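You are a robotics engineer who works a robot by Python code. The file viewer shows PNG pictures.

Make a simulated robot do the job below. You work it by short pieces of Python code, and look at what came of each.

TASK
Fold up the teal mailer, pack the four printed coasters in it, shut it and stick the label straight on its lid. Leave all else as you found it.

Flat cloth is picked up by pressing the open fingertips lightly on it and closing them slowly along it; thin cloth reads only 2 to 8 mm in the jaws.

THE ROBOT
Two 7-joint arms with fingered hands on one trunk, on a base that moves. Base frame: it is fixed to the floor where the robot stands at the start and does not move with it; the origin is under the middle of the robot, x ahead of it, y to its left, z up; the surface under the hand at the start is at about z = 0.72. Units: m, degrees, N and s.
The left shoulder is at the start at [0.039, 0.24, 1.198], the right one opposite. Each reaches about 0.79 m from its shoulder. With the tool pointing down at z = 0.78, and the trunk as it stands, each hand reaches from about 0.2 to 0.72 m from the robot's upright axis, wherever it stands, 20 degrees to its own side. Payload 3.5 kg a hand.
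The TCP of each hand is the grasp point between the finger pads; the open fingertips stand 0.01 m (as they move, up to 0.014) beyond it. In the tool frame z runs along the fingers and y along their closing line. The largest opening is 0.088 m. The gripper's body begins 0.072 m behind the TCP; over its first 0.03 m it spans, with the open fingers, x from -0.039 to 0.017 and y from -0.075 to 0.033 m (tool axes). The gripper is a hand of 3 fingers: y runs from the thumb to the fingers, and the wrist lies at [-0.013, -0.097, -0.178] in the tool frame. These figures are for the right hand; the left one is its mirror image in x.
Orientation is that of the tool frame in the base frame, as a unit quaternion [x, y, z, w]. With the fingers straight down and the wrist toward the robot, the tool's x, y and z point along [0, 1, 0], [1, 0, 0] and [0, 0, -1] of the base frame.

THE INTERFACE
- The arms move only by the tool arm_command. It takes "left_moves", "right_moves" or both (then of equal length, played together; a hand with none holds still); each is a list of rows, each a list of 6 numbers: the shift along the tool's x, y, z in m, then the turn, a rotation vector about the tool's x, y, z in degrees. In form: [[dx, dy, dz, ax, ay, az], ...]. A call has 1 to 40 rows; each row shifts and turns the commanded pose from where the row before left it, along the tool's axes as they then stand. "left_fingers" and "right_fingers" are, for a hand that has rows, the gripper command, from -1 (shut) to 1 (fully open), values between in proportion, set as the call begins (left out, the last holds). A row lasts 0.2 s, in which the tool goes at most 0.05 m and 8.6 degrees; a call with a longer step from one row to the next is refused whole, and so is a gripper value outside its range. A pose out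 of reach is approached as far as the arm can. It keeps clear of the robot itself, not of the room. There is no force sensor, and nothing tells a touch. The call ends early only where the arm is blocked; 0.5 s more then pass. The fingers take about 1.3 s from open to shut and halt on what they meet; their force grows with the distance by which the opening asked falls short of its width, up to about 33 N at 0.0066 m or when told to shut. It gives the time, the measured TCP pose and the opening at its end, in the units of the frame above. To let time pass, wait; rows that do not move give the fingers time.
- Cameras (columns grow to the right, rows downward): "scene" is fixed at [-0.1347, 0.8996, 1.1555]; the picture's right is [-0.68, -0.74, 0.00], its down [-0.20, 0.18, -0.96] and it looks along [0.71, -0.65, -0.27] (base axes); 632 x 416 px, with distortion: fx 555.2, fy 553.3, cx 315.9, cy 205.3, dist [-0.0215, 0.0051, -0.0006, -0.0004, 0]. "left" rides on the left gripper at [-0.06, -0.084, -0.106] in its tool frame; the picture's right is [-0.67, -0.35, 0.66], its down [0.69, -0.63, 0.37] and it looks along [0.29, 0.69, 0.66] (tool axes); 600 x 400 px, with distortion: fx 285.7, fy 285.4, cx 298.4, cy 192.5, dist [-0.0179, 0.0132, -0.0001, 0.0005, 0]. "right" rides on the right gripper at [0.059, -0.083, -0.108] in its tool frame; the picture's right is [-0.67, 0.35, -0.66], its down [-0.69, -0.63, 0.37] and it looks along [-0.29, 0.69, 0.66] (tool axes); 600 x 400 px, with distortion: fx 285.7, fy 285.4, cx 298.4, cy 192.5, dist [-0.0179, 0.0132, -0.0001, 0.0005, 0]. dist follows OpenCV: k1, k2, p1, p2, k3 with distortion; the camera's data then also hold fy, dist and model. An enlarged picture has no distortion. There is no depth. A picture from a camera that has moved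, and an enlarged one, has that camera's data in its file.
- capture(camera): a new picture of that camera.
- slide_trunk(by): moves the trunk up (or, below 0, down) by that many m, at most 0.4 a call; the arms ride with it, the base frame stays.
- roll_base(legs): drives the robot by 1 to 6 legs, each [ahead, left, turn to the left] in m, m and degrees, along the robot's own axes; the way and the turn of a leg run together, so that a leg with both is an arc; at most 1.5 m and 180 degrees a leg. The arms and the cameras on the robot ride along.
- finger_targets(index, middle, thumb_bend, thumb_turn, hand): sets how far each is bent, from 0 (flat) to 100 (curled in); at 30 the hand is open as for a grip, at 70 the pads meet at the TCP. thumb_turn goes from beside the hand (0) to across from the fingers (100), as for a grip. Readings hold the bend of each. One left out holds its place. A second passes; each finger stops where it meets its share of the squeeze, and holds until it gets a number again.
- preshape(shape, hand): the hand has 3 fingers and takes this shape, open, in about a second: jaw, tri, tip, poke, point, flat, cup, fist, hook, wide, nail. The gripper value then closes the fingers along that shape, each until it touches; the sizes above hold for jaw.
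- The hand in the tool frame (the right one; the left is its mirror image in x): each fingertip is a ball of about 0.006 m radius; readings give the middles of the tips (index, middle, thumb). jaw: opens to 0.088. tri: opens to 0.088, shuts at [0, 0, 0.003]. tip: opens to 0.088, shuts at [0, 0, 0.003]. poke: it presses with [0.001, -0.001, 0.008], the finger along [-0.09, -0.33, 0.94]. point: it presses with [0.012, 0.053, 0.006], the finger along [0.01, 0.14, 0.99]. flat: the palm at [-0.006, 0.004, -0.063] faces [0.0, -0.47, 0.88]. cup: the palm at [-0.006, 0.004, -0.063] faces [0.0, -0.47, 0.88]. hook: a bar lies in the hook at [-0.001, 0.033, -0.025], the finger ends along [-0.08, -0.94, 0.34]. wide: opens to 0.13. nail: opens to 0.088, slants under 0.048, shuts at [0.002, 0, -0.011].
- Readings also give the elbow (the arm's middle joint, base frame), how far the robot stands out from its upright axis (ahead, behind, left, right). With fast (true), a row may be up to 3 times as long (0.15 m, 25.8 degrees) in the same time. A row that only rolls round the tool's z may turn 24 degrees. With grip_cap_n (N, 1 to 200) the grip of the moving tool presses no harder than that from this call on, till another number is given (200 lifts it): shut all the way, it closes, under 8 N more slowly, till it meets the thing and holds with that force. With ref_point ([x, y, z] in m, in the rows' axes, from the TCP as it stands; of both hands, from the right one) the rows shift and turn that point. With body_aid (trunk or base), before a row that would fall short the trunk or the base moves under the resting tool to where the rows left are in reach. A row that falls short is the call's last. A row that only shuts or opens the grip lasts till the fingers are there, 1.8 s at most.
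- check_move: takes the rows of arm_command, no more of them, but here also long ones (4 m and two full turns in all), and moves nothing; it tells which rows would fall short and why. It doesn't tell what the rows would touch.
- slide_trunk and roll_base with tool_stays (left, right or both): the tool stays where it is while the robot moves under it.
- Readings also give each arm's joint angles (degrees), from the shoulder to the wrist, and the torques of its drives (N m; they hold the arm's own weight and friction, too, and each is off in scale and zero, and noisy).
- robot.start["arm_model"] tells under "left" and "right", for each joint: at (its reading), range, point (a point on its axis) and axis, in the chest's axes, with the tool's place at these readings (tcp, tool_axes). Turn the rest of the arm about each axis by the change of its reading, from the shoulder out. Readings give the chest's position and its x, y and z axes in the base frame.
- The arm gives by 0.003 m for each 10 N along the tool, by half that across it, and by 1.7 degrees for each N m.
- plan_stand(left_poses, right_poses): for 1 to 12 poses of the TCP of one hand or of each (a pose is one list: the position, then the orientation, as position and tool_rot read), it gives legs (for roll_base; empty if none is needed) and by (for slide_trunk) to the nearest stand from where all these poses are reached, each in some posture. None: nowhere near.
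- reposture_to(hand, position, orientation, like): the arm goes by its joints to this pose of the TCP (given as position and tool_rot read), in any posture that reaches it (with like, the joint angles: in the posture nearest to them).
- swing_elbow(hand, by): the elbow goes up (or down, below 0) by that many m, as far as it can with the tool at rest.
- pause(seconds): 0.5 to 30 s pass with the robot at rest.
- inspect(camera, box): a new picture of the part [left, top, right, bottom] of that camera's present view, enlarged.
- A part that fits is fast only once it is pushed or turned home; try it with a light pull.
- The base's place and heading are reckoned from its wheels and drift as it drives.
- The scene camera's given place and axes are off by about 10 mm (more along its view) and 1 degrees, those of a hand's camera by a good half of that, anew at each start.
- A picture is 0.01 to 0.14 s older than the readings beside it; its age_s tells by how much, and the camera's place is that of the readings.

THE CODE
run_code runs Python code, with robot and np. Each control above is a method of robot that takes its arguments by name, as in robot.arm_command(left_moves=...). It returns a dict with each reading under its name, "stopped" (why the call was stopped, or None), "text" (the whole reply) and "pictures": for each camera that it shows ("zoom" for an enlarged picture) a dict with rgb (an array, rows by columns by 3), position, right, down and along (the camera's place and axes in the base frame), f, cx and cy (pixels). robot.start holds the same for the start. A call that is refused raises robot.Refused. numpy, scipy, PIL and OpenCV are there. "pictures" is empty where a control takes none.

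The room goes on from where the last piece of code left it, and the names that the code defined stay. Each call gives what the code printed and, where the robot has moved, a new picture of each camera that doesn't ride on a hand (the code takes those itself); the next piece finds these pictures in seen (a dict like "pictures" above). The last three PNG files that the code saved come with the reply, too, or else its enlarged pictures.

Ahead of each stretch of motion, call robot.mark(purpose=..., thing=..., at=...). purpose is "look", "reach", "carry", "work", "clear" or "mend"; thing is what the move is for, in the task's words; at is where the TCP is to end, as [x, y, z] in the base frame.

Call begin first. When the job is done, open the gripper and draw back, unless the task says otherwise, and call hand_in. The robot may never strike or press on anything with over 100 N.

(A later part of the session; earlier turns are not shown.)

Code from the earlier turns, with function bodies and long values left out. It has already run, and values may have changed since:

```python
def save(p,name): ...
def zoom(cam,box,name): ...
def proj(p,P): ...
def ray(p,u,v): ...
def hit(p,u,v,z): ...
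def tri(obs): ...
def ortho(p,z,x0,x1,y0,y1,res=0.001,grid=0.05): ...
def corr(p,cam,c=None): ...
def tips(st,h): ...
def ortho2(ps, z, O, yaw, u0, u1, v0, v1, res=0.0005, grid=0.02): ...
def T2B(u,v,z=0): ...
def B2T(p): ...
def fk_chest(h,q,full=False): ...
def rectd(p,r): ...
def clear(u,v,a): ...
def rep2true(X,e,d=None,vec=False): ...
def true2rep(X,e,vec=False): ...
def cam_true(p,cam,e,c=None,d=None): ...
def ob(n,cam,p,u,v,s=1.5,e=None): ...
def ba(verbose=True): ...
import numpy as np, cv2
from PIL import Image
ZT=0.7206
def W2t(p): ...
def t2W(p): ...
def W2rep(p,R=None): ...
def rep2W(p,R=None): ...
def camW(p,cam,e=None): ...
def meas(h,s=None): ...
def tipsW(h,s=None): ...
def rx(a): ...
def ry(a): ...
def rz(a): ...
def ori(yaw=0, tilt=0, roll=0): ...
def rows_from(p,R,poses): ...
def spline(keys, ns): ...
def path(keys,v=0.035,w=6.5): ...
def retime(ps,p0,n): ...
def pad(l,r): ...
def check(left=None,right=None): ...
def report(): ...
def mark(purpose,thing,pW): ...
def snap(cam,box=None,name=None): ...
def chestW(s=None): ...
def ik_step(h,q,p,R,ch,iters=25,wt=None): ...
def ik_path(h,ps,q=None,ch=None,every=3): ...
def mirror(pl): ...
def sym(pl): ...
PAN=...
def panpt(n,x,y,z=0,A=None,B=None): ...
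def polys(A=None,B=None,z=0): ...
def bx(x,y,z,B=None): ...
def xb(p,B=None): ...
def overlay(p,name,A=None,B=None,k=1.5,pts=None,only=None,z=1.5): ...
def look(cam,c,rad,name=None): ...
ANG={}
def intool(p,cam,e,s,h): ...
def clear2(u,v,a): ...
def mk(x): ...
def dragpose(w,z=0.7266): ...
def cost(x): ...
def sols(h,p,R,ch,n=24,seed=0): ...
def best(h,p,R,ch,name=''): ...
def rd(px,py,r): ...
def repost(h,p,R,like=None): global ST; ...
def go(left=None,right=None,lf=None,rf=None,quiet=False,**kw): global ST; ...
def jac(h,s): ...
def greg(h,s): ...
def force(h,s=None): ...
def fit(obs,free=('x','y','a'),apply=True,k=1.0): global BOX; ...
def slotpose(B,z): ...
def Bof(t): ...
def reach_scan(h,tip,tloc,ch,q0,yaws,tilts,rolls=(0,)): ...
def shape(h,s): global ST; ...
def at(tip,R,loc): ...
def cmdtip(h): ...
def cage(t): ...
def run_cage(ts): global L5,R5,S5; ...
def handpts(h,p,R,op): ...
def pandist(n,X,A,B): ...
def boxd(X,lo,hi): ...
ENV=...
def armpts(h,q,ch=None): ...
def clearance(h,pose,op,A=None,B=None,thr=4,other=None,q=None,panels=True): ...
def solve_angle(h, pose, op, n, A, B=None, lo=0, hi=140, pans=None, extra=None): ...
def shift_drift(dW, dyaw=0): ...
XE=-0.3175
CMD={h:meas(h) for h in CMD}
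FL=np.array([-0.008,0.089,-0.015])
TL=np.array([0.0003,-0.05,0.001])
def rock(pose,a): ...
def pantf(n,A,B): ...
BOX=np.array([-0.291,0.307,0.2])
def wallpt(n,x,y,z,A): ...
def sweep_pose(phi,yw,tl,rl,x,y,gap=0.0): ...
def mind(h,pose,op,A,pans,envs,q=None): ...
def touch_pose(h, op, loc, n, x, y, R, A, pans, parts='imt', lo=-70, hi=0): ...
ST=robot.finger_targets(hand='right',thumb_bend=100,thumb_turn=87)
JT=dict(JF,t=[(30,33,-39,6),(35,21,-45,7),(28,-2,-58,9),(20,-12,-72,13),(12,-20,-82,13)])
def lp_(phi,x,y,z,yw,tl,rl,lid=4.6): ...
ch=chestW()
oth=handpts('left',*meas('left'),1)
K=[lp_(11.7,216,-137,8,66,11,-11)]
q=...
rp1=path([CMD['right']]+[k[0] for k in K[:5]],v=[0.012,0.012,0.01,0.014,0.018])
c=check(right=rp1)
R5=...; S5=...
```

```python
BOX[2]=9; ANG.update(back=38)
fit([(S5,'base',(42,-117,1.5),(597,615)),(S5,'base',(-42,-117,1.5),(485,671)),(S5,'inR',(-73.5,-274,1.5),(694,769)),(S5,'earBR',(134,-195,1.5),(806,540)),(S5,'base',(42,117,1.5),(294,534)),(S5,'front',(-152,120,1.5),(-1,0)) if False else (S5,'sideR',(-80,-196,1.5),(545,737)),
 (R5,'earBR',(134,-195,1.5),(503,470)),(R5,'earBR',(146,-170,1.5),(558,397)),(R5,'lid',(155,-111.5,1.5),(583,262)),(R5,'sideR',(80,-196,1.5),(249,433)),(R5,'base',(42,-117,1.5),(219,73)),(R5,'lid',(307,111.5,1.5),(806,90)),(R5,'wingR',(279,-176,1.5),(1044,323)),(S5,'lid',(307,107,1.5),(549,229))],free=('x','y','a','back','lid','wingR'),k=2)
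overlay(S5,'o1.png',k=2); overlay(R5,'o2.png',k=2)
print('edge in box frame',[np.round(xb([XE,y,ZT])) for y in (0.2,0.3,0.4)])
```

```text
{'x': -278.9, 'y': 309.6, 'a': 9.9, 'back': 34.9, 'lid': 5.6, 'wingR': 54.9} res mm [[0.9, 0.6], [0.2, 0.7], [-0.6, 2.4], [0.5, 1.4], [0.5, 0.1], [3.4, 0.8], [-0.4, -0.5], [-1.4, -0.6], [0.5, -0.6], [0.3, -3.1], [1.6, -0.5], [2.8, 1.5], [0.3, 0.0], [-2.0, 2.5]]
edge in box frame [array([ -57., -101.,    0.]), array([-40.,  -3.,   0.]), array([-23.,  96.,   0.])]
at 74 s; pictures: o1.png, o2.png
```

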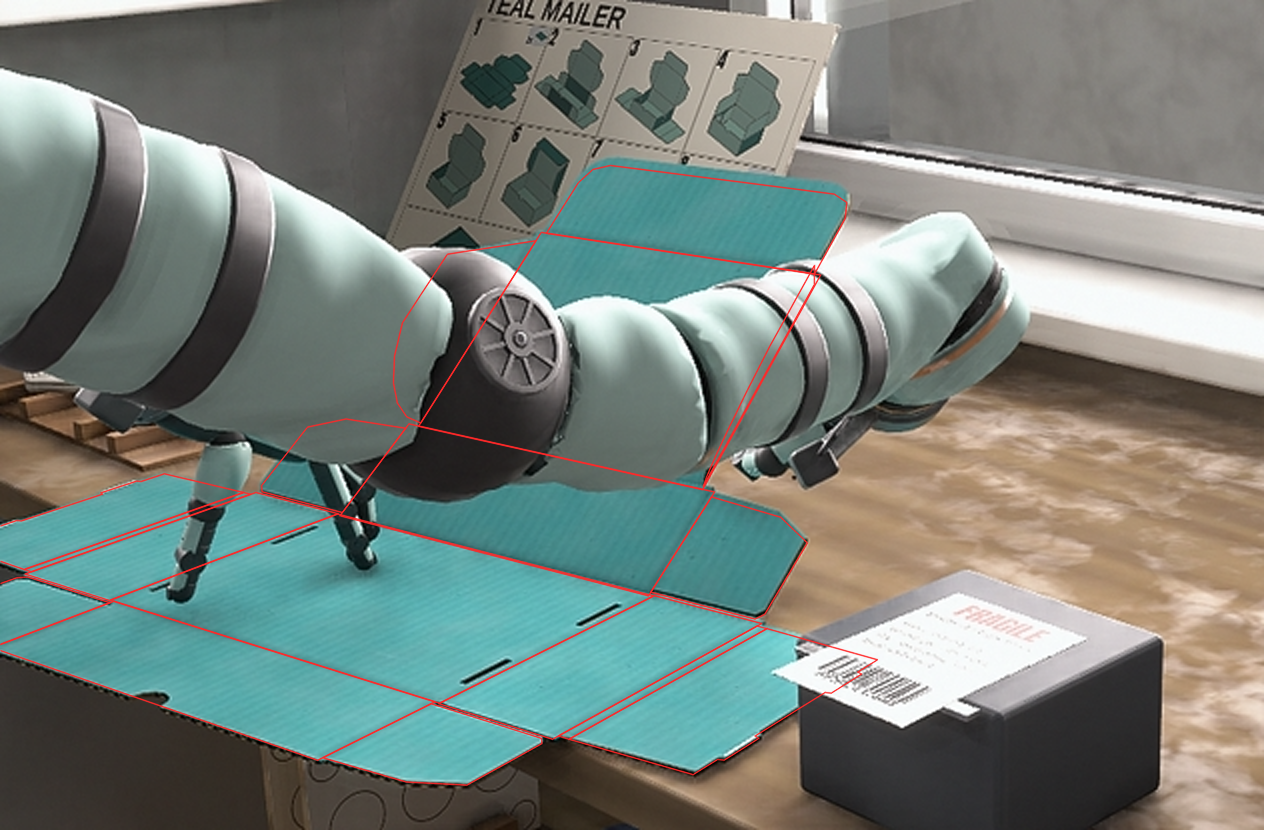

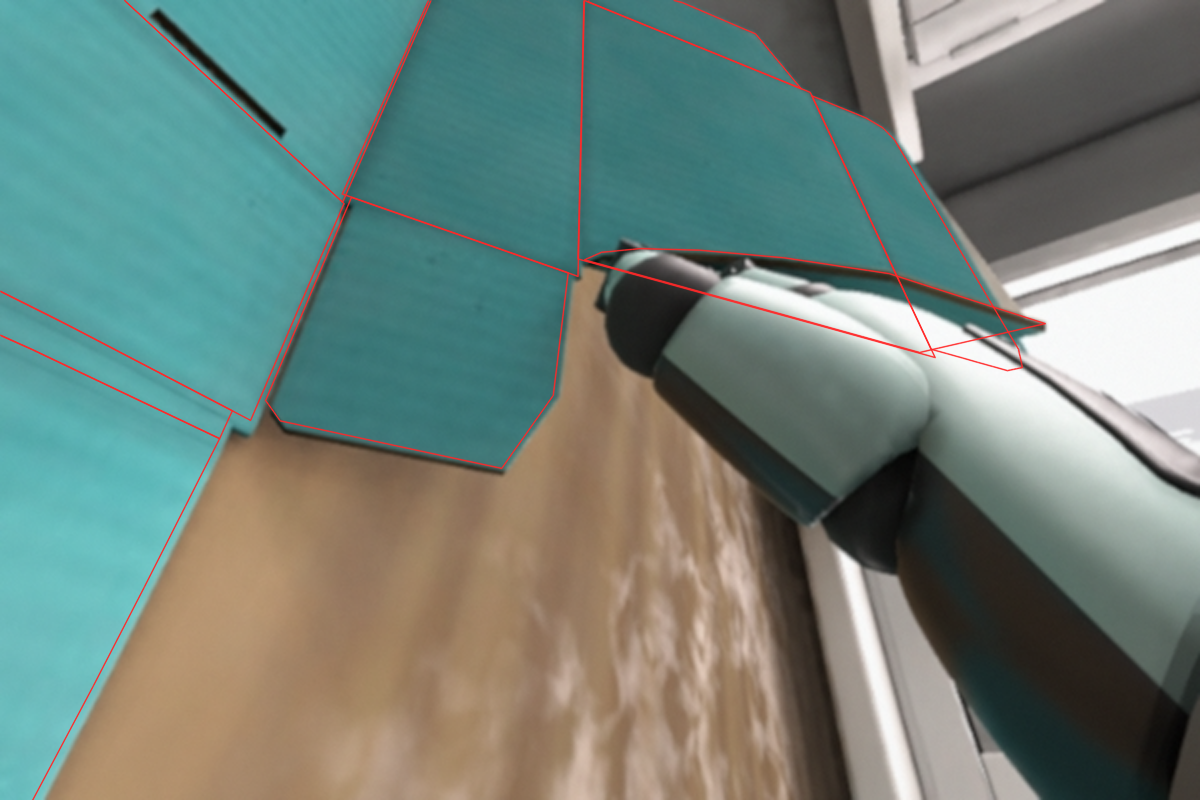

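```python
PAN['tuck']=('lid',(307,0),(0,-1),sym([(307,107),(355,107),(366,102),(371,90)]))
Rl,t=pantf('lid',ANG,BOX); print(np.round(Rl.inv().apply(tipsW('right')-t)*1000))
ch=chestW(); q=ST['right_joint angles']
for phi,x,y,yw,tl,rl in [(28,205,-96,70,14,-16),(28,208,-94,66,14,-16),(30,205,-92,70,16,-18),(30,200,-92,72,16,-18)]:
    A=dict(ANG,back=phi,lid=0,wingR=55); pose,m=touch_pose('right',JT,FL,'lid',x,y,ori(yw,tl,rl),A,['wingR','lid'],lo=-50)
    q,e,pts=ik_step('right',q,*pose,ch,50)
    print(phi,m,np.round(xb(pose[0]+pose[1].apply(FL))),'err %.3f'%e,np.round(q).astype(int),clearance('right',pose,JT,A=A,q=q,thr=6),np.round(mind('right',pose,JT,A,['earBR','sideR','inR'],['table','disp','label'],q)))
hold2=(bx(6,-18,2.5),ori(BOX[2]-55,1.0))
print(xb(hold2[0]+hold2[1].apply([[-0.0045,0.049,0.0025],[0.008,0.05,0.003],TL])))
ql,e,pts=ik_step('left',ST['left_joint angles'],*hold2,ch,60); print(np.round(ql),e,pts[3])
for phi in (100,106): print(clearance('left',hold2,1,A=dict(ANG,back=phi,front=105),q=ql,thr=12))
```

```text
[[ 184. -131.   12.]
 [ 205. -125.    3.]
 [ 157. -165.   43.]]
28 -32.0 [205. -96.  32.] err 0.004 [ 73  11  -6  11  92 -57 -89] t0-back:3 t3-earBR:-7 i9-lid:-0 i10-wingR:-1 [-7. 47. 41. 24. 51. 70.]
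28 -37.0 [210. -94.  29.] err 0.000 [ 76  10  -5   4  93 -51 -92] t1-back:-1 t5-earBR:-7 i11-lid:-0 i11-wingR:-1 palm-wingR:4 [-7. 40. 38. 21. 55. 74.]
30 -35.0 [206. -92.  34.] err 0.004 [ 72  11  -5  11  94 -56 -93] t0-back:2 t7-earBR:-7 i11-lid:0 i11-wingR:-0 [-7. 39. 34. 23. 47. 66.]
30 -33.0 [200. -92.  33.] err 0.006 [ 73  11  -5   9  96 -58 -96] t0-back:3 t5-earBR:-7 i10-lid:-0 i10-wingR:-0 [-7. 41. 33. 22. 44. 63.]
[[ 30.43980634 -60.74917129   0.85554868]
 [ 41.25770112 -54.40564121   0.37307724]
 [-22.41869799  23.10914093   0.62753198]]
[ 46.  28. -45.  93.  56. -69.  30.] 1.5522261819813142e-05 [-0.51297015  0.59518248  0.88796466]
t0-base:-6 t-table:-5 i0-base:-6 i-table:-5 m0-base:-6 m-table:-6
t0-base:-6 t-table:-5 i0-base:-6 i-table:-5 m0-base:-6 m-table:-6 wrist-lid:4 wrist-tuck:10 fore-lid:5 fore-tuck:8
at 74 s; pictures: none, as the robot has not moved
```

```python
q0=np.array(ST['right_joint angles']); out=[]
for x in (205,212):
  for y in (-108,-102):
    for yw in (64,70):
      for tl in (12,18):
        for rl in (-14,-4):
            A=dict(ANG,back=31,lid=3,wingR=58); pose,m=touch_pose('right',JT,FL,'lid',x,y,ori(yw,tl,rl),A,['wingR','lid'],parts='im',lo=-36,hi=-6)
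            q,e,pts=ik_step('right',q0,*pose,ch,40); d=mind('right',pose,JT,A,['earBR','back','wingR'],['table','disp'],q)
            if e<1e-3 and q[3]>20 and min(d[:2])>1 and d[2]>-2: print(x,y,yw,tl,rl,m,np.round(q).astype(int),np.round(d))
```

```text
205 -108 64 12 -14 -29.0 [ 60  15 -14  40  81 -59 -59] [ 3. 10. -0. 38. 65.]
205 -108 64 12 -4 -30.0 [ 69  14 -10  23  89 -65 -62] [ 9. 13. -1. 38. 62.]
205 -108 70 12 -14 -25.0 [ 67  15 -10  26  88 -63 -72] [ 6. 17. -1. 41. 61.]
212 -108 64 12 -14 -29.0 [ 62  15 -13  37  82 -58 -60] [ 7. 11. -0. 41. 69.]
212 -108 64 18 -14 -26.0 [ 63  14  -8  32  89 -58 -73] [ 3. 10. -0. 41. 45.]
212 -102 64 12 -14 -36.0 [ 64  14 -13  33  82 -57 -63] [ 1.  3. -0. 36. 69.]
at 74 s; pictures: none, as the robot has not moved
```

```python
A=dict(ANG,back=31,lid=3,wingR=58); seat,m=touch_pose('right',JT,FL,'lid',210,-107,ori(66,12,-14),A,['wingR','lid'],parts='im',lo=-36,hi=-6); print(m)
hold2=(bx(4,-20,3.0),ori(BOX[2]-50,1.2))
rp=path([CMD['right'],seat],v=0.011)
cl=CMD['left']
lp=[cl]*(len(rp)-1)+path([cl,(cl[0]+[0,-0.005,0.02],cl[1]),(hold2[0]+[0,0,0.02],hold2[1]),hold2],v=[0.012,0.03,0.007],w=7.5)
c=check(left=lp,right=rp)
mark('mend','teal mailer',hold2[0])
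if 'every row' in c['text']:
    go(left=lp,right=rp); print(xb(tipsW('left')),force('left')[0],force('right')[0],ST['right_fingertips'],ST['left_fingertips'])
    ANG.update(A)
    S5=snap('scene',[60,110,390,328]); overlay(S5,'o1.png',k=2); R5=snap('right'); overlay(R5,'o2.png',k=2,pts=tipsW('right')); L5=snap('left'); overlay(L5,'o3.png',k=2,pts=np.r_[tipsW('left'),tipsW('right')])
```

```text
-29.0
every row is in reach
left fingertips at the last pose, as now bent (base frame): [[0.821, 0.388, 0.72], [0.832, 0.379, 0.72], [0.879, 0.469, 0.721]]
right fingertips at the last pose, as now bent (base frame): [[0.818, 0.225, 0.762], [0.826, 0.205, 0.767], [0.781, 0.263, 0.769]]
left W [-0.2726  0.2887  0.7313] err mm [-1.1 -1.9  7.7] rot [-0.6 -0.7  0.2] gap 0.0819 bend [31.0, 30.0, 34.0, 97.0] q [ 43  24 -41  96  50 -74  36] elbow [-0.53  0.58  0.87]
right W [-0.0907  0.1608  0.735 ] err mm [ 0.9 -1.9  1.3] rot [-0.4 -0.1 -0. ] gap 0.0399 bend [0.0, 0.0, 99.0, 8.0] q [ 64  15 -12  34  84 -60 -64] elbow [-0.45  0.02  0.95]
[[ 30.07807206 -61.71496014   8.90054284]
 [ 42.47293935 -54.22740149   9.39423323]
 [-29.85083597  17.54652757   7.59572529]] [-3.4  1.2 19.3] [-3.4 -1.9  3.4] [[0.01, 0.0805, -0.0202], [-0.0095, 0.0886, -0.0156], [0.0307, 0.0342, -0.039]] [[-0.0049, 0.0482, 0.0036], [0.0094, 0.0505, 0.0032], [0.0005, -0.051, 0.0012]]
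at 80 s; pictures: scene, o1.png, o2.png, o3.png
```

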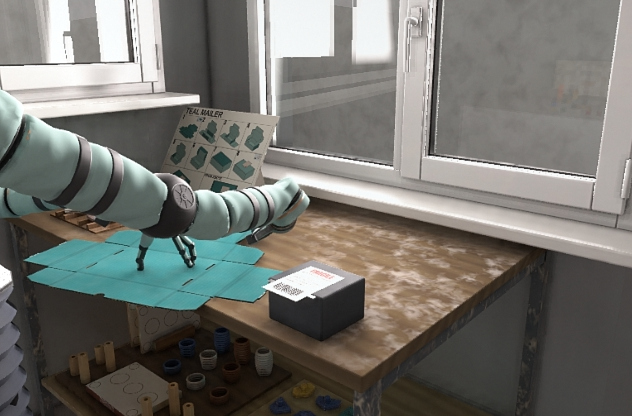

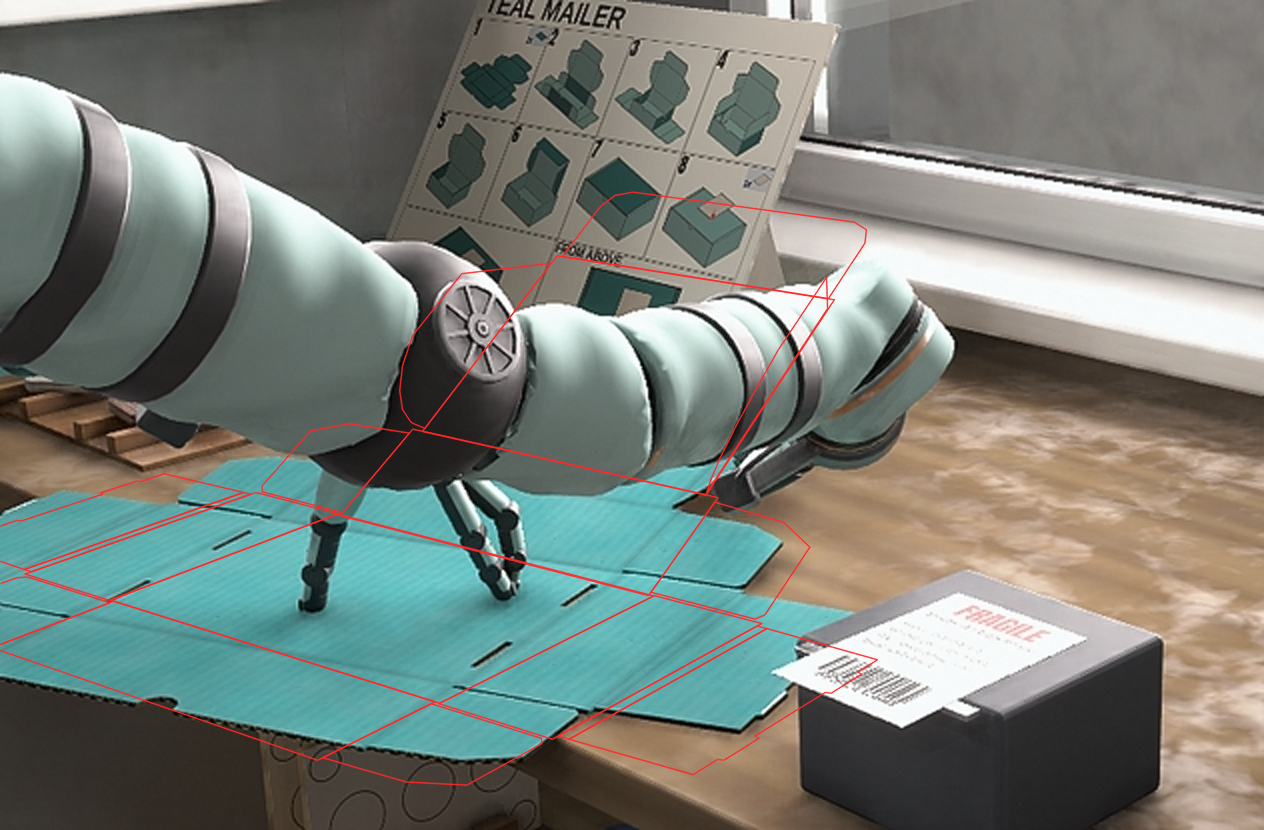

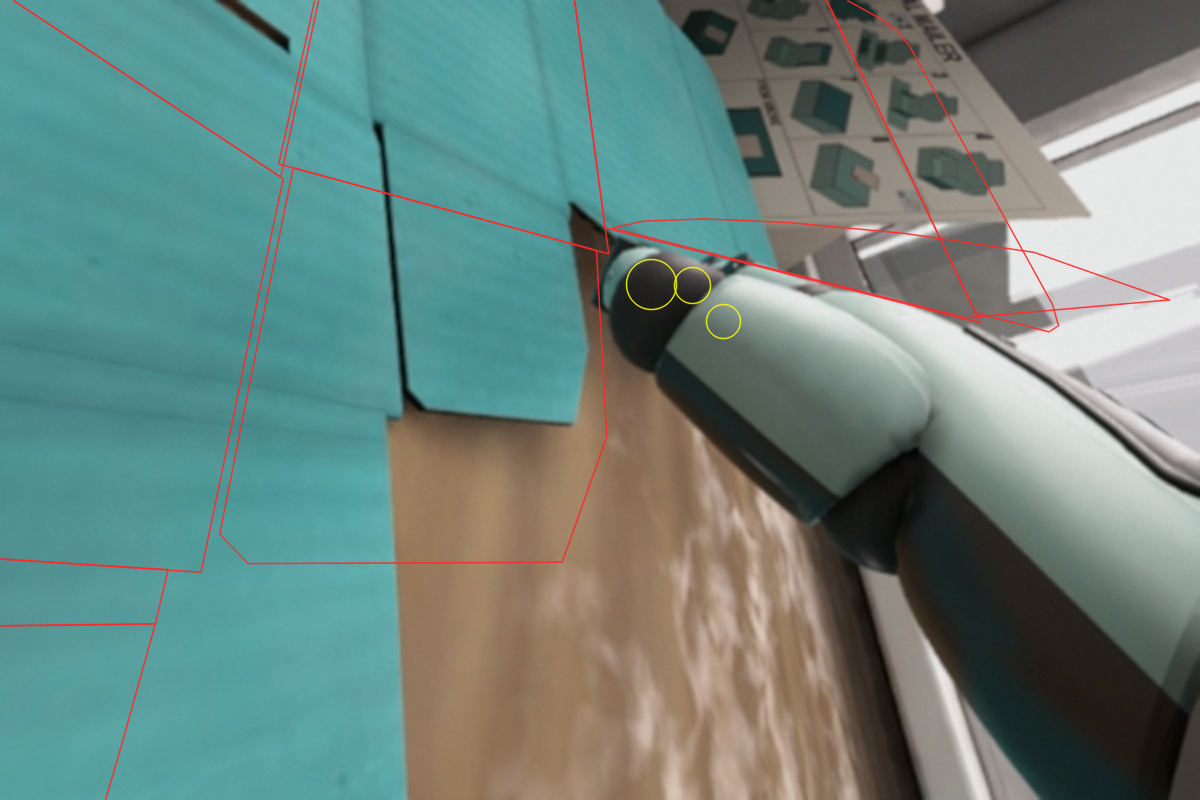

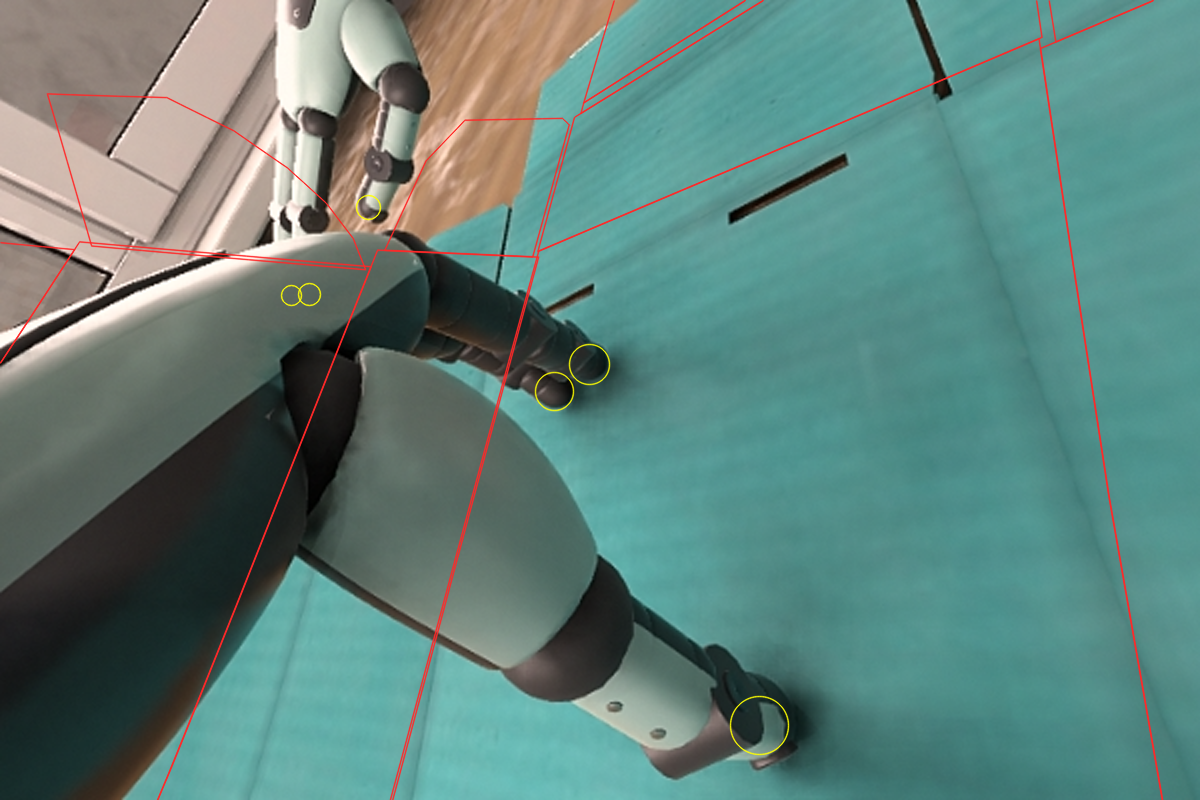

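```python
BOX[2]=20; ANG.update(back=10,lid=0,wingR=20)
fit([(S5,'base',(42,-117,1.5),(579,595)),(S5,'base',(-42,-117,1.5),(491,654)),(S5,'base',(42,117,1.5),(231,540)),(S5,'inR',(-73.5,-274,1.5),(741,729)),(S5,'earBR',(134,-195,1.5),(781,541)),(S5,'inL',(73.5,274,1.5),(62,491)),
 (R5,'earBR',(134,-195,1.5),(576,422)),(R5,'earBR',(146,-170,1.5),(588,350)),(R5,'lid',(155,-111.5,1.5),(573,205)),(R5,'sideR',(80,-196,1.5),(401,417)),(L5,'base',(-42,-117,1.5),(788,188)),(L5,'inR',(73.5,-274,1.5),(541,87)),(R5,'tuck',(369,97,1.5),(708,58))],free=('x','y','a','back','lid'),k=2)
w=solve_angle('right',meas('right'),JT,'wingR',ANG,hi=120); print(w); ANG['wingR']=w or 20
Rl,t=pantf('lid',ANG,BOX); print(np.round(Rl.inv().apply(tipsW('right')-t)*1000),np.round(xb(tipsW('left'))))
overlay(S5,'o1.png',k=2); overlay(R5,'o2.png',k=2)
for n in ['wingL','tuck','inL','inR','earFL','earFR']: print(n,np.round(polys()[n],3)[[1,2,-3,-2]].tolist())
S7=snap('scene',[150,170,330,290],'z3.png')
```

```text
{'x': -287.2, 'y': 324.1, 'a': 20.8, 'back': 10.6, 'lid': -0.3} res mm [[1.5, 1.0], [2.3, 1.1], [-0.6, 1.3], [2.3, 0.7], [1.6, 0.4], [-3.1, 1.3], [-1.3, -0.6], [-1.5, -2.0], [-1.5, -4.4], [-1.6, -1.8], [-0.4, 0.2], [-1.5, 0.9], [3.7, 4.9]]
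None
[[ 172. -156.   29.]
 [ 192. -164.   27.]
 [ 123. -176.   42.]] [[ 20. -83.   9.]
 [ 34. -78.   9.]
 [-23.   6.   8.]]
wingL [[-0.186, 0.496, 0.736], [-0.184, 0.512, 0.738], [-0.145, 0.567, 0.748], [-0.092, 0.587, 0.758]]
tuck [[0.002, 0.549, 0.772], [0.014, 0.548, 0.774], [0.087, 0.357, 0.774], [0.078, 0.349, 0.772]]
inL [[-0.453, 0.554, 0.722], [-0.437, 0.56, 0.722], [-0.332, 0.6, 0.722], [-0.316, 0.606, 0.722]]
inR [[-0.121, 0.094, 0.722], [-0.137, 0.088, 0.722], [-0.242, 0.048, 0.722], [-0.259, 0.042, 0.722]]
earFL [[-0.484, 0.431, 0.722], [-0.482, 0.459, 0.722], [-0.437, 0.476, 0.722], [-0.432, 0.473, 0.722]]
earFR [[-0.296, 0.116, 0.722], [-0.298, 0.111, 0.722], [-0.343, 0.094, 0.722], [-0.363, 0.113, 0.722]]
at 82 s; pictures: o1.png, o2.png, z3.png
```

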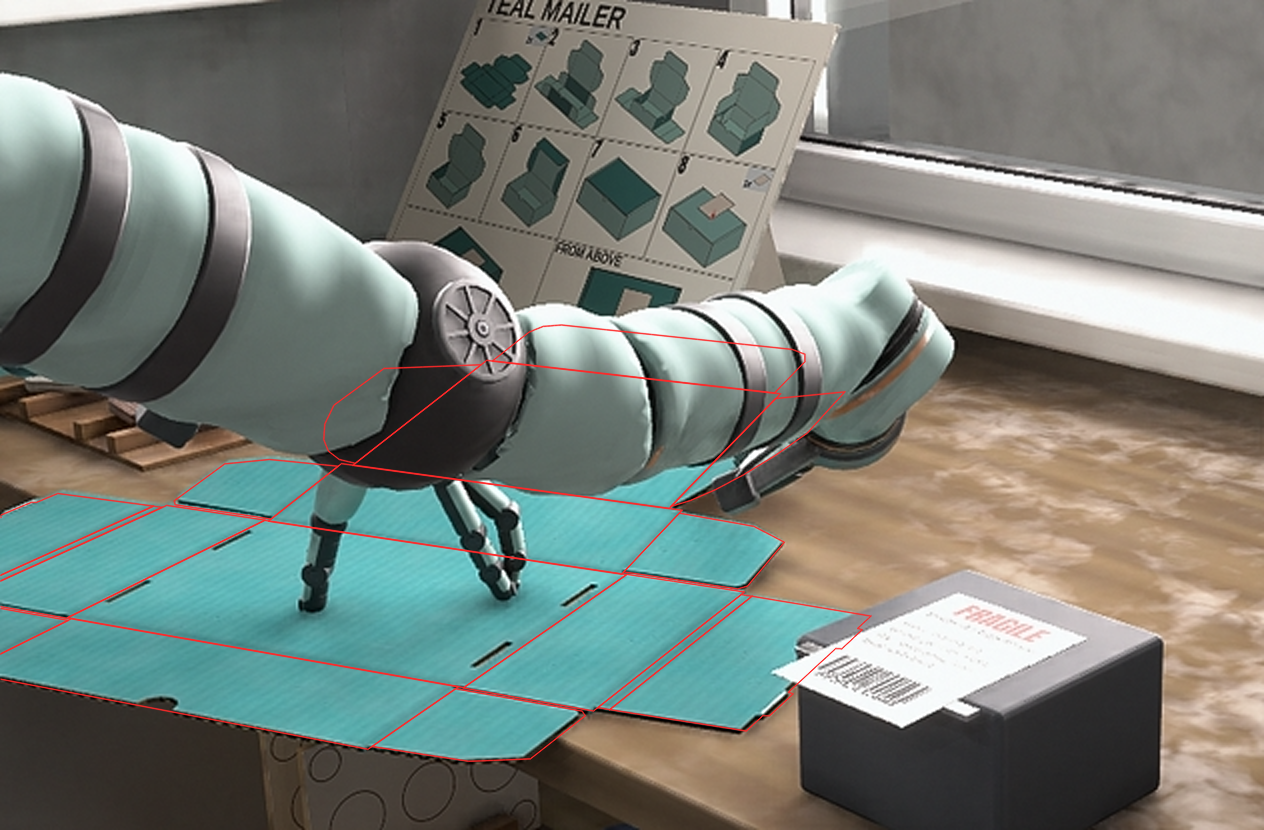

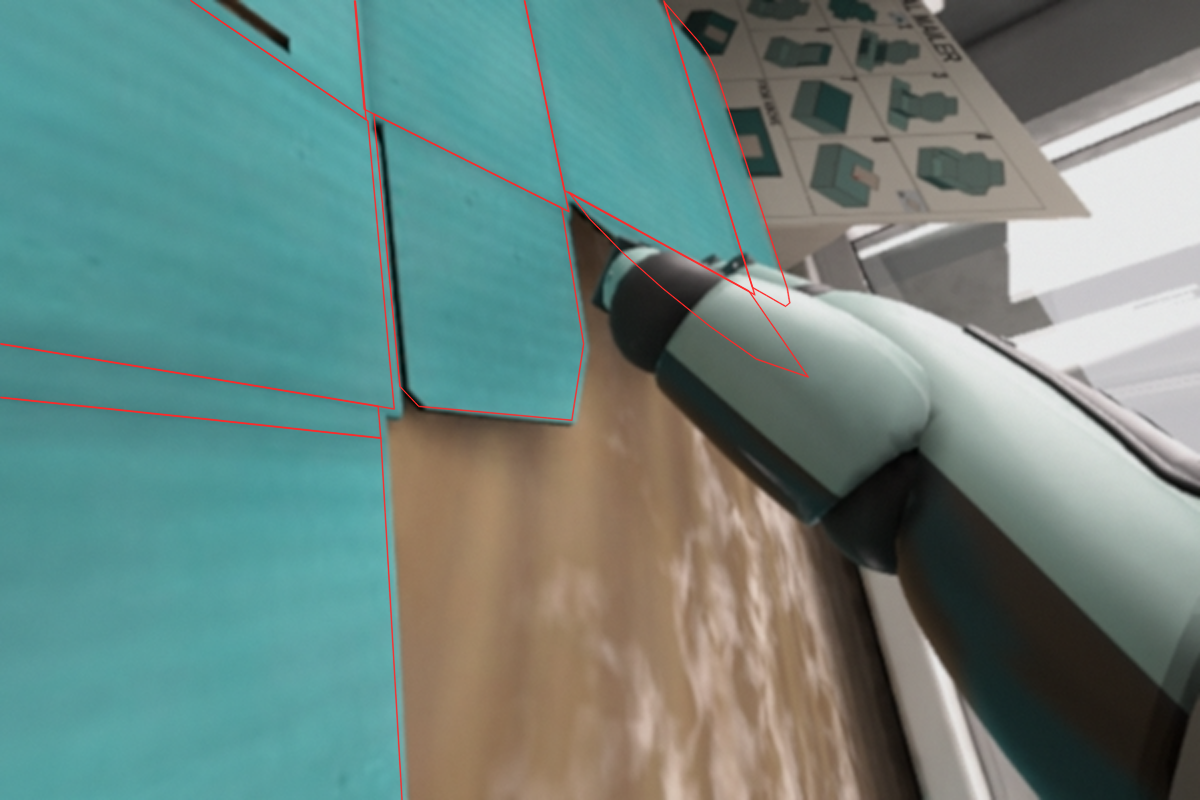

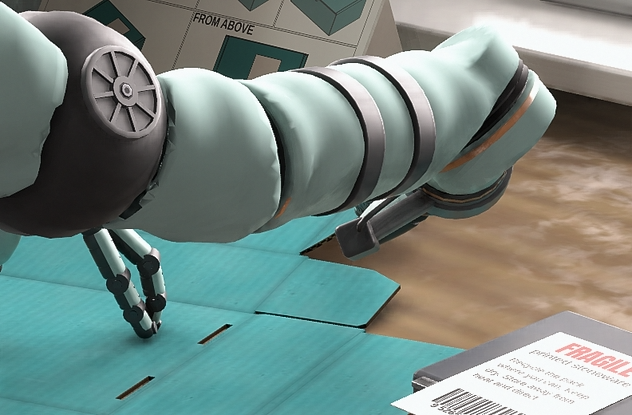

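```python
R6=snap('right',[265,80,385,160]); S8=snap('scene',[215,205,321,275])
def wingov(p,name,root,angs,n='wingR',k=2):
    im=cv2.resize(p['rgb'],None,fx=k,fy=k,interpolation=cv2.INTER_CUBIC)
    off=0 if root is None else np.array(root)-proj(p,panpt('lid',155,-111.5,1.5))*k
    for a,c in zip(angs,[(255,0,0),(255,255,0),(0,0,255),(255,0,255)]):
        uv=proj(p,polys(dict(ANG,**{n:a}),BOX,1.5)[n])*k+off; cv2.polylines(im,[np.round(uv).astype(np.int32)],False,c,1,cv2.LINE_AA)
    Image.fromarray(im).save(name)
wingov(R6,'o1.png',None,(10,20,30,40)); wingov(S8,'o2.png',None,(10,20,30,40))
```

```text
at 84 s; pictures: o1.png, o2.png
```

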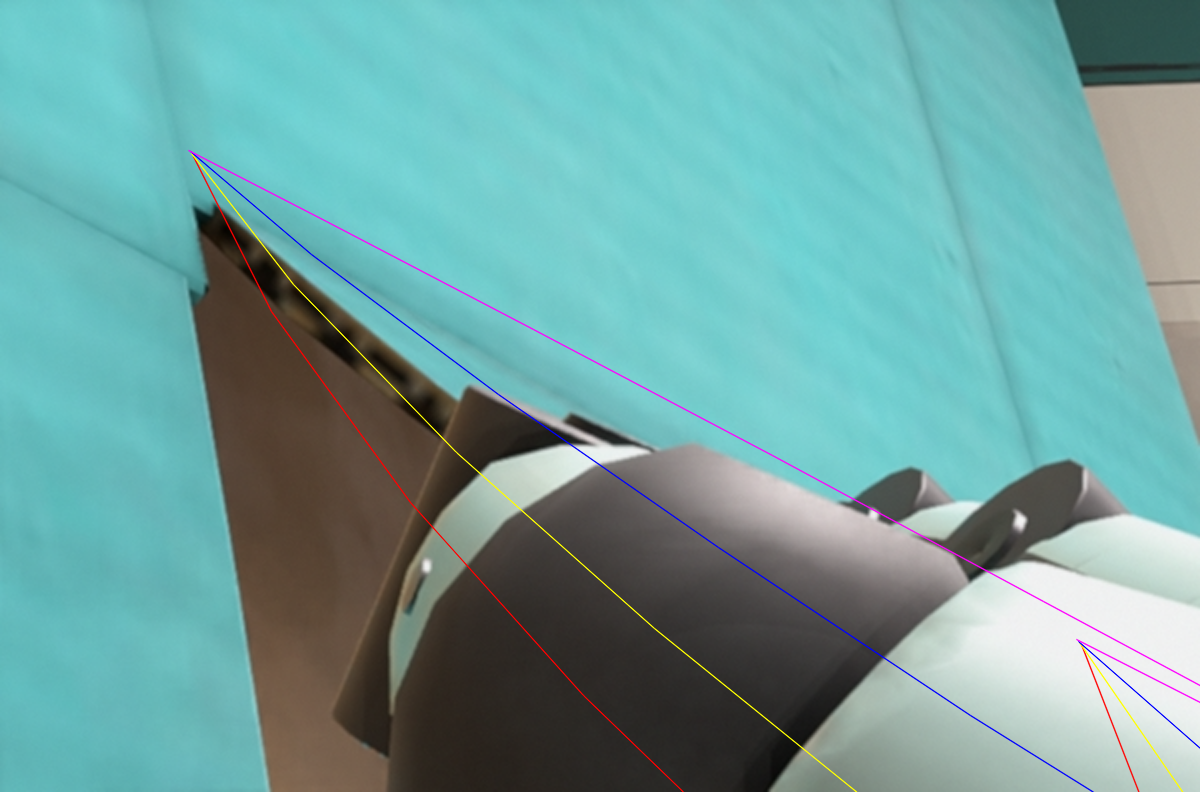

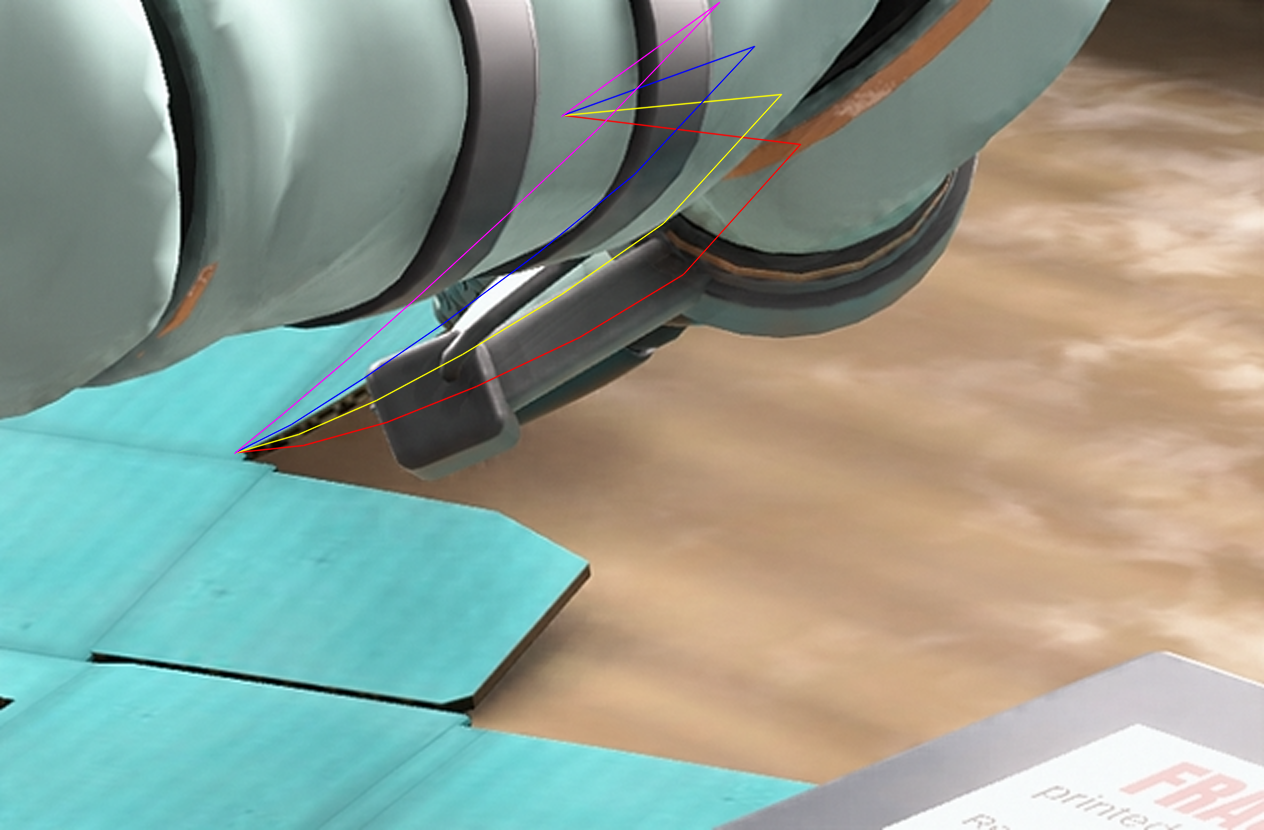

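```python
ANG.update(wingR=30,lid=0); ba_=BOX[2]
rob=rep2W(np.r_[ST['robot x, y, heading'][:2],0]); print(rob)
def chest_after(dx,dy,da):
    cp,cR=chestW(); return rob+[dx,dy,0]+rz(da).apply(cp-rob),rz(da)*cR
def rpose(phi,x,y,yw,tl,rl,lid=0,wing=32,lo=-45):
    A=dict(ANG,back=phi,lid=lid,wingR=wing); pose,m=touch_pose('right',JT,FL,'lid',x,y,ori(ba_+yw,tl,rl),A,['wingR','lid'],parts='im',lo=lo,hi=-5); return pose,A,m
KS=[rpose(*a) for a in [(11,222,-100,74,14,-6),(30,220,-92,78,16,-14,4),(55,218,-88,86,16,-18,6),(80,216,-86,98,12,-14,6),(100,214,-86,108,10,-6,6),(120,212,-86,116,8,0,6)]]
for pose,A,m in KS: print(A['back'],m,np.round(xb(pose[0]+pose[1].apply(FL))),clearance('right',pose,JT,A=A,thr=5))
for mv in [(0.07,0,0),(0.08,-0.05,8),(0.085,-0.09,15),(0.10,-0.09,15)]:
    c2=chest_after(*mv); q=ST['right_joint angles']; s=''
    for pose,A,m in KS:
        q,e,pts=ik_step('right',q,*pose,c2,60); H=armpts('right',q,c2); d=min((boxd(X,*ENV[n])-r).min() for X,r in H.values() for n in ('disp','label'))
        s+=' | %d e%.0f q4 %d q5 %d q6 %d d%.0f'%(A['back'],e*1000,q[3],q[4],q[5],d*1000)
    ql,e,pts=ik_step('left',ST['left_joint angles'],*CMD['left'],c2,60)
    print(mv,s,'\n   left',np.round(ql).astype(int),np.round(pts[3],2))
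```

```text
[-0.79210479  0.2660751   0.        ]
11 -18.0 [ 223. -100.   11.] i5-lid:0 i5-wingR:-0 m5-lid:3 m7-wingR:3 palm-wingR:2
30 -26.0 [213. -92.  54.] i7-lid:-0 i8-wingR:-0 palm-wingR:-3
55 -29.0 [178. -88. 105.] i7-lid:-0 i8-wingR:-0
80 -24.0 [121. -86. 135.] i5-lid:-1 i7-wingR:-1
100 -20.0 [ 69. -86. 138.] i0-lid:-1 i4-wingR:3
120 -14.0 [ 19. -86. 121.] i0-lid:-1 i2-wingR:4
(0.07, 0, 0)  | 11 e61 q4 3 q5 90 q6 -78 d95 | 30 e42 q4 3 q5 83 q6 -81 d112 | 55 e21 q4 11 q5 71 q6 -97 d135 | 80 e0 q4 7 q5 73 q6 -113 d172 | 100 e16 q4 2 q5 73 q6 -124 d196 | 120 e61 q4 2 q5 72 q6 -130 d213 
   left [ 34  26 -44 109  46 -81  43] [-0.5   0.6   0.85]
(0.08, -0.05, 8)  | 11 e32 q4 3 q5 92 q6 -76 d92 | 30 e14 q4 8 q5 90 q6 -80 d106 | 55 e42 q4 2 q5 93 q6 -89 d161 | 80 e133 q4 2 q5 93 q6 -103 d247 | 100 e148 q4 2 q5 93 q6 -117 d270 | 120 e207 q4 2 q5 92 q6 -123 d290 
   left [ 36  27 -45 107  51 -77  35] [-0.53  0.58  0.86]
(0.085, -0.09, 15)  | 11 e11 q4 15 q5 96 q6 -76 d77 | 30 e0 q4 31 q5 97 q6 -81 d78 | 55 e0 q4 51 q5 102 q6 -92 d63 | 80 e0 q4 62 q5 113 q6 -110 d65 | 100 e0 q4 64 q5 126 q6 -123 d74 | 120 e0 q4 69 q5 134 q6 -131 d70 
   left [ 40  26 -47 104  56 -74  27] [-0.55  0.56  0.87]
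(0.1, -0.09, 15)  | 11 e0 q4 16 q5 98 q6 -77 d76 | 30 e0 q4 43 q5 98 q6 -81 d61 | 55 e0 q4 58 q5 103 q6 -91 d50 | 80 e0 q4 68 q5 114 q6 -107 d58 | 100 e0 q4 70 q5 127 q6 -119 d70 | 120 e0 q4 74 q5 135 q6 -126 d68 
   left [ 38  27 -47 107  55 -76  29] [-0.55  0.56  0.86]
at 84 s; pictures: none, as the robot has not moved
```

```python
src9=r'''
def follow(h,ps,op,A=None,thr=4,other=None,q=None,ch=None,panels=True,every=1,loc=None):
    q=ST[h+'_joint angles'] if q is None else q; ch=chestW() if ch is None else ch
    for i,ps_ in enumerate(ps):
        q,e,pts=ik_step(h,q,*ps_,ch,40)
        if i%every and i<len(ps)-1: continue
        Ai=A[i] if isinstance(A,list) else A
        H=handpts(h,*ps_,op); s=clearance(h,ps_,op,A=Ai,thr=thr,other=other,panels=panels)
        for k,(X,r) in armpts(h,q,ch).items():
            for n in ENV:
                d=1000*(boxd(X,*ENV[n])-r).min()
                if d<20: s+=' %s-%s:%.0f'%(k,n,d)
            if panels:
                for n in PAN:
                    d=1000*(pandist(n,X,ANG if Ai is None else Ai,BOX)-r).min()
                    if d<10: s+=' %s-%s:%.0f'%(k,n,d)
            if other is not None:
                for k2,(X2,r2) in other.items():
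                    d=(np.linalg.norm(X[:,None]-X2[None],axis=-1)-r[:,None]-r2[None]).min()*1000
                    if d<15: s+=' %s-other.%s:%.0f'%(k,k2,d)
        print(i,np.round(xb(ps_[0]+(0 if loc is None else ps_[1].apply(loc)))).astype(int),np.round(q).astype(int),'ERR %.3f'%e if e>1e-3 else '',s)
    return q
def other_of(h,op,pose=None):
    H=handpts(h,*(meas(h) if pose is None else pose),op); H.update(armpts(h,ST[h+'_joint angles'])); return H
def ob_(yw,tl=0,rl=0): return ori(BOX[2]+yw,tl,rl)
'''
exec(src9)
FLt=lambda x,y,z,R: at(bx(x,y,z),R,FL)
FK=[]
for phi,yw,tl in [(0,52,22),(20,52,22),(40,52,22),(60,52,22),(80,54,20),(100,56,18),(120,58,16)]:
    A=dict(ANG,front=phi); pose,m=touch_pose('right',JT,FL,'front',-138,-56,ob_(yw,tl,0),A,['front'],parts='im',lo=-35,hi=-5); FK.append((pose,A))
    print(phi,m,np.round(xb(pose[0]+pose[1].apply(FL))),clearance('right',pose,JT,A=A,thr=8,other=other_of('left',1)))
c0=CMD['right']
appr=path([c0,FLt(165,-195,62,ob_(46,12,-10)),FLt(20,-190,75,ob_(46,12,-4)),FLt(-130,-150,60,ob_(50,17,0)),FLt(-180,-112,12,ob_(52,22,0)),FLt(-168,-95,-20,ob_(52,22,0)),(FK[0][0][0]-[0,0,0.004],FK[0][0][1])],v=[0.02,0.04,0.04,0.028,0.02,0.018])
follow('right',appr,JT,thr=6,other=other_of('left',1),loc=FL)
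fs=path([appr[-1]]+[k[0] for k in FK[1:]],v=0.014)
check(right=appr+fs)
```

```text
0 -16.0 [-138.  -56.  -15.] m9-front:-0
20 -9.0 [-138.  -56.   13.] i0-front:8 m7-front:-0
40 -7.0 [-129.  -56.   34.] m0-front:-1
60 -7.0 [-115.  -56.   49.] m0-front:-1
80 -7.0 [-97. -56.  58.] m0-front:-1
100 -7.0 [-76. -56.  60.] m0-front:-0
120 -7.0 [-56. -56.  56.] m0-front:-0
0 [ 179 -173   53] [ 65  16 -11  31  86 -62 -65]  
1 [ 173 -184   58] [ 65  17 -10  32  88 -66 -64]  
2 [ 165 -195   62] [ 64  19 -10  34  89 -69 -62]  
3 [ 145 -201   66] [ 59  21 -10  44  90 -73 -54]  
4 [ 106 -201   70] [ 50  25 -10  61  91 -78 -44]  
5 [  61 -197   74] [ 41  29 -10  76  93 -81 -36]  
6 [  20 -190   75] [ 34  31 -10  87  94 -82 -31]  
7 [ -19 -181   74] [ 28  34  -9  95  96 -83 -28]  
8 [ -61 -171   71] [ 20  35  -7 102  99 -83 -29]  
9 [ -99 -160   66] [ 13  36  -6 107 101 -82 -31]  
10 [-130 -150   60] [  8  35  -4 111 103 -82 -34]  
11 [-154 -138   48] [  3  34  -4 112 104 -81 -39]  
12 [-174 -123   31] [ -1  30  -4 111 104 -79 -46]  
13 [-180 -112   12] [ -3  28  -4 109 103 -79 -51]  
14 [-175 -104   -8] [ -2  25  -6 105 101 -78 -54]  
15 [-168  -95  -20] [ -1  23  -7 103  99 -77 -55]  
16 [-160  -84  -20] [  0  22  -8 103  97 -76 -54]  
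17 [-150  -71  -20] [  1  20  -9 103  95 -76 -53]  
18 [-138  -56  -19] [  2  18 -11 103  92 -75 -51]  m9-front:3
every row is in reach
right fingertips at the last pose, as now bent (base frame): [[0.798, 0.488, 0.778], [0.806, 0.468, 0.777], [0.75, 0.512, 0.784]]
at 86 s; pictures: scene
```

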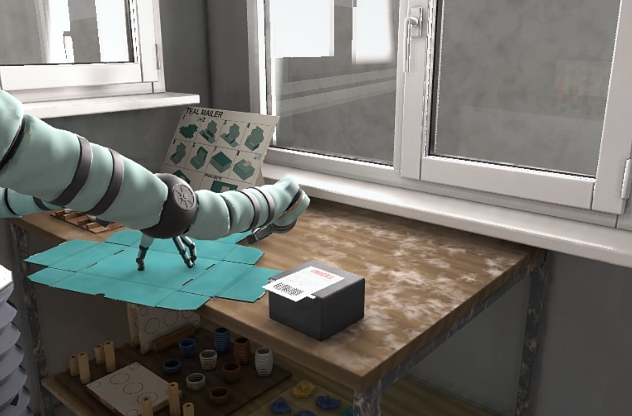

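```python
mark('reach','teal mailer front wall',appr[-1][0])
cl=CMD['left']; lp=[(cl[0]-[0,0,0.0015],cl[1])]
go(left=lp,right=appr,quiet=True)
mark('work','teal mailer front wall',FK[-1][0][0])
go(right=path([CMD['right']]+[k[0] for k in FK[1:4]],v=0.014)); print(force('left')[0],force('right')[0],ST['right_fingertips'],np.round(xb(tipsW('left'))))
ANG['front']=58
def views(sbox=[20,130,350,348],pts=None):
    global S5,R5,L5
    t=np.r_[tipsW('left'),tipsW('right')] if pts is None else pts
    S5=snap('scene',sbox); overlay(S5,'o1.png',k=2,pts=t); R5=snap('right'); overlay(R5,'o2.png',k=2,pts=t); L5=snap('left'); overlay(L5,'o3.png',k=2,pts=t)
views()
```

```text
left W [-0.2726  0.2886  0.7317] err mm [-1.1 -2.   9.6] rot [-0.2 -0.5 -0. ] gap 0.0777 bend [31.0, 30.0, 38.0, 97.0] q [ 43  24 -41  95  51 -75  36] elbow [-0.53  0.58  0.88]
right W [-0.4062  0.1566  0.7215] err mm [-1.2 -3.2 -0.5] rot [-0.7 -0.1  0.1] gap 0.0398 bend [0.0, 5.0, 99.0, 12.0] q [  7  24 -12 112  91 -78 -35] elbow [-0.71 -0.09  0.82]
[-4.5  5.1 24.4] [-3.6 -4.7 -2.5] [[0.01, 0.0805, -0.0202], [-0.0065, 0.0831, -0.0098], [0.0309, 0.0327, -0.0376]] [[ 20. -83.   9.]
 [ 34. -78.   9.]
 [-23.   5.  10.]]
at 94 s; pictures: scene, o1.png, o2.png, o3.png
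```

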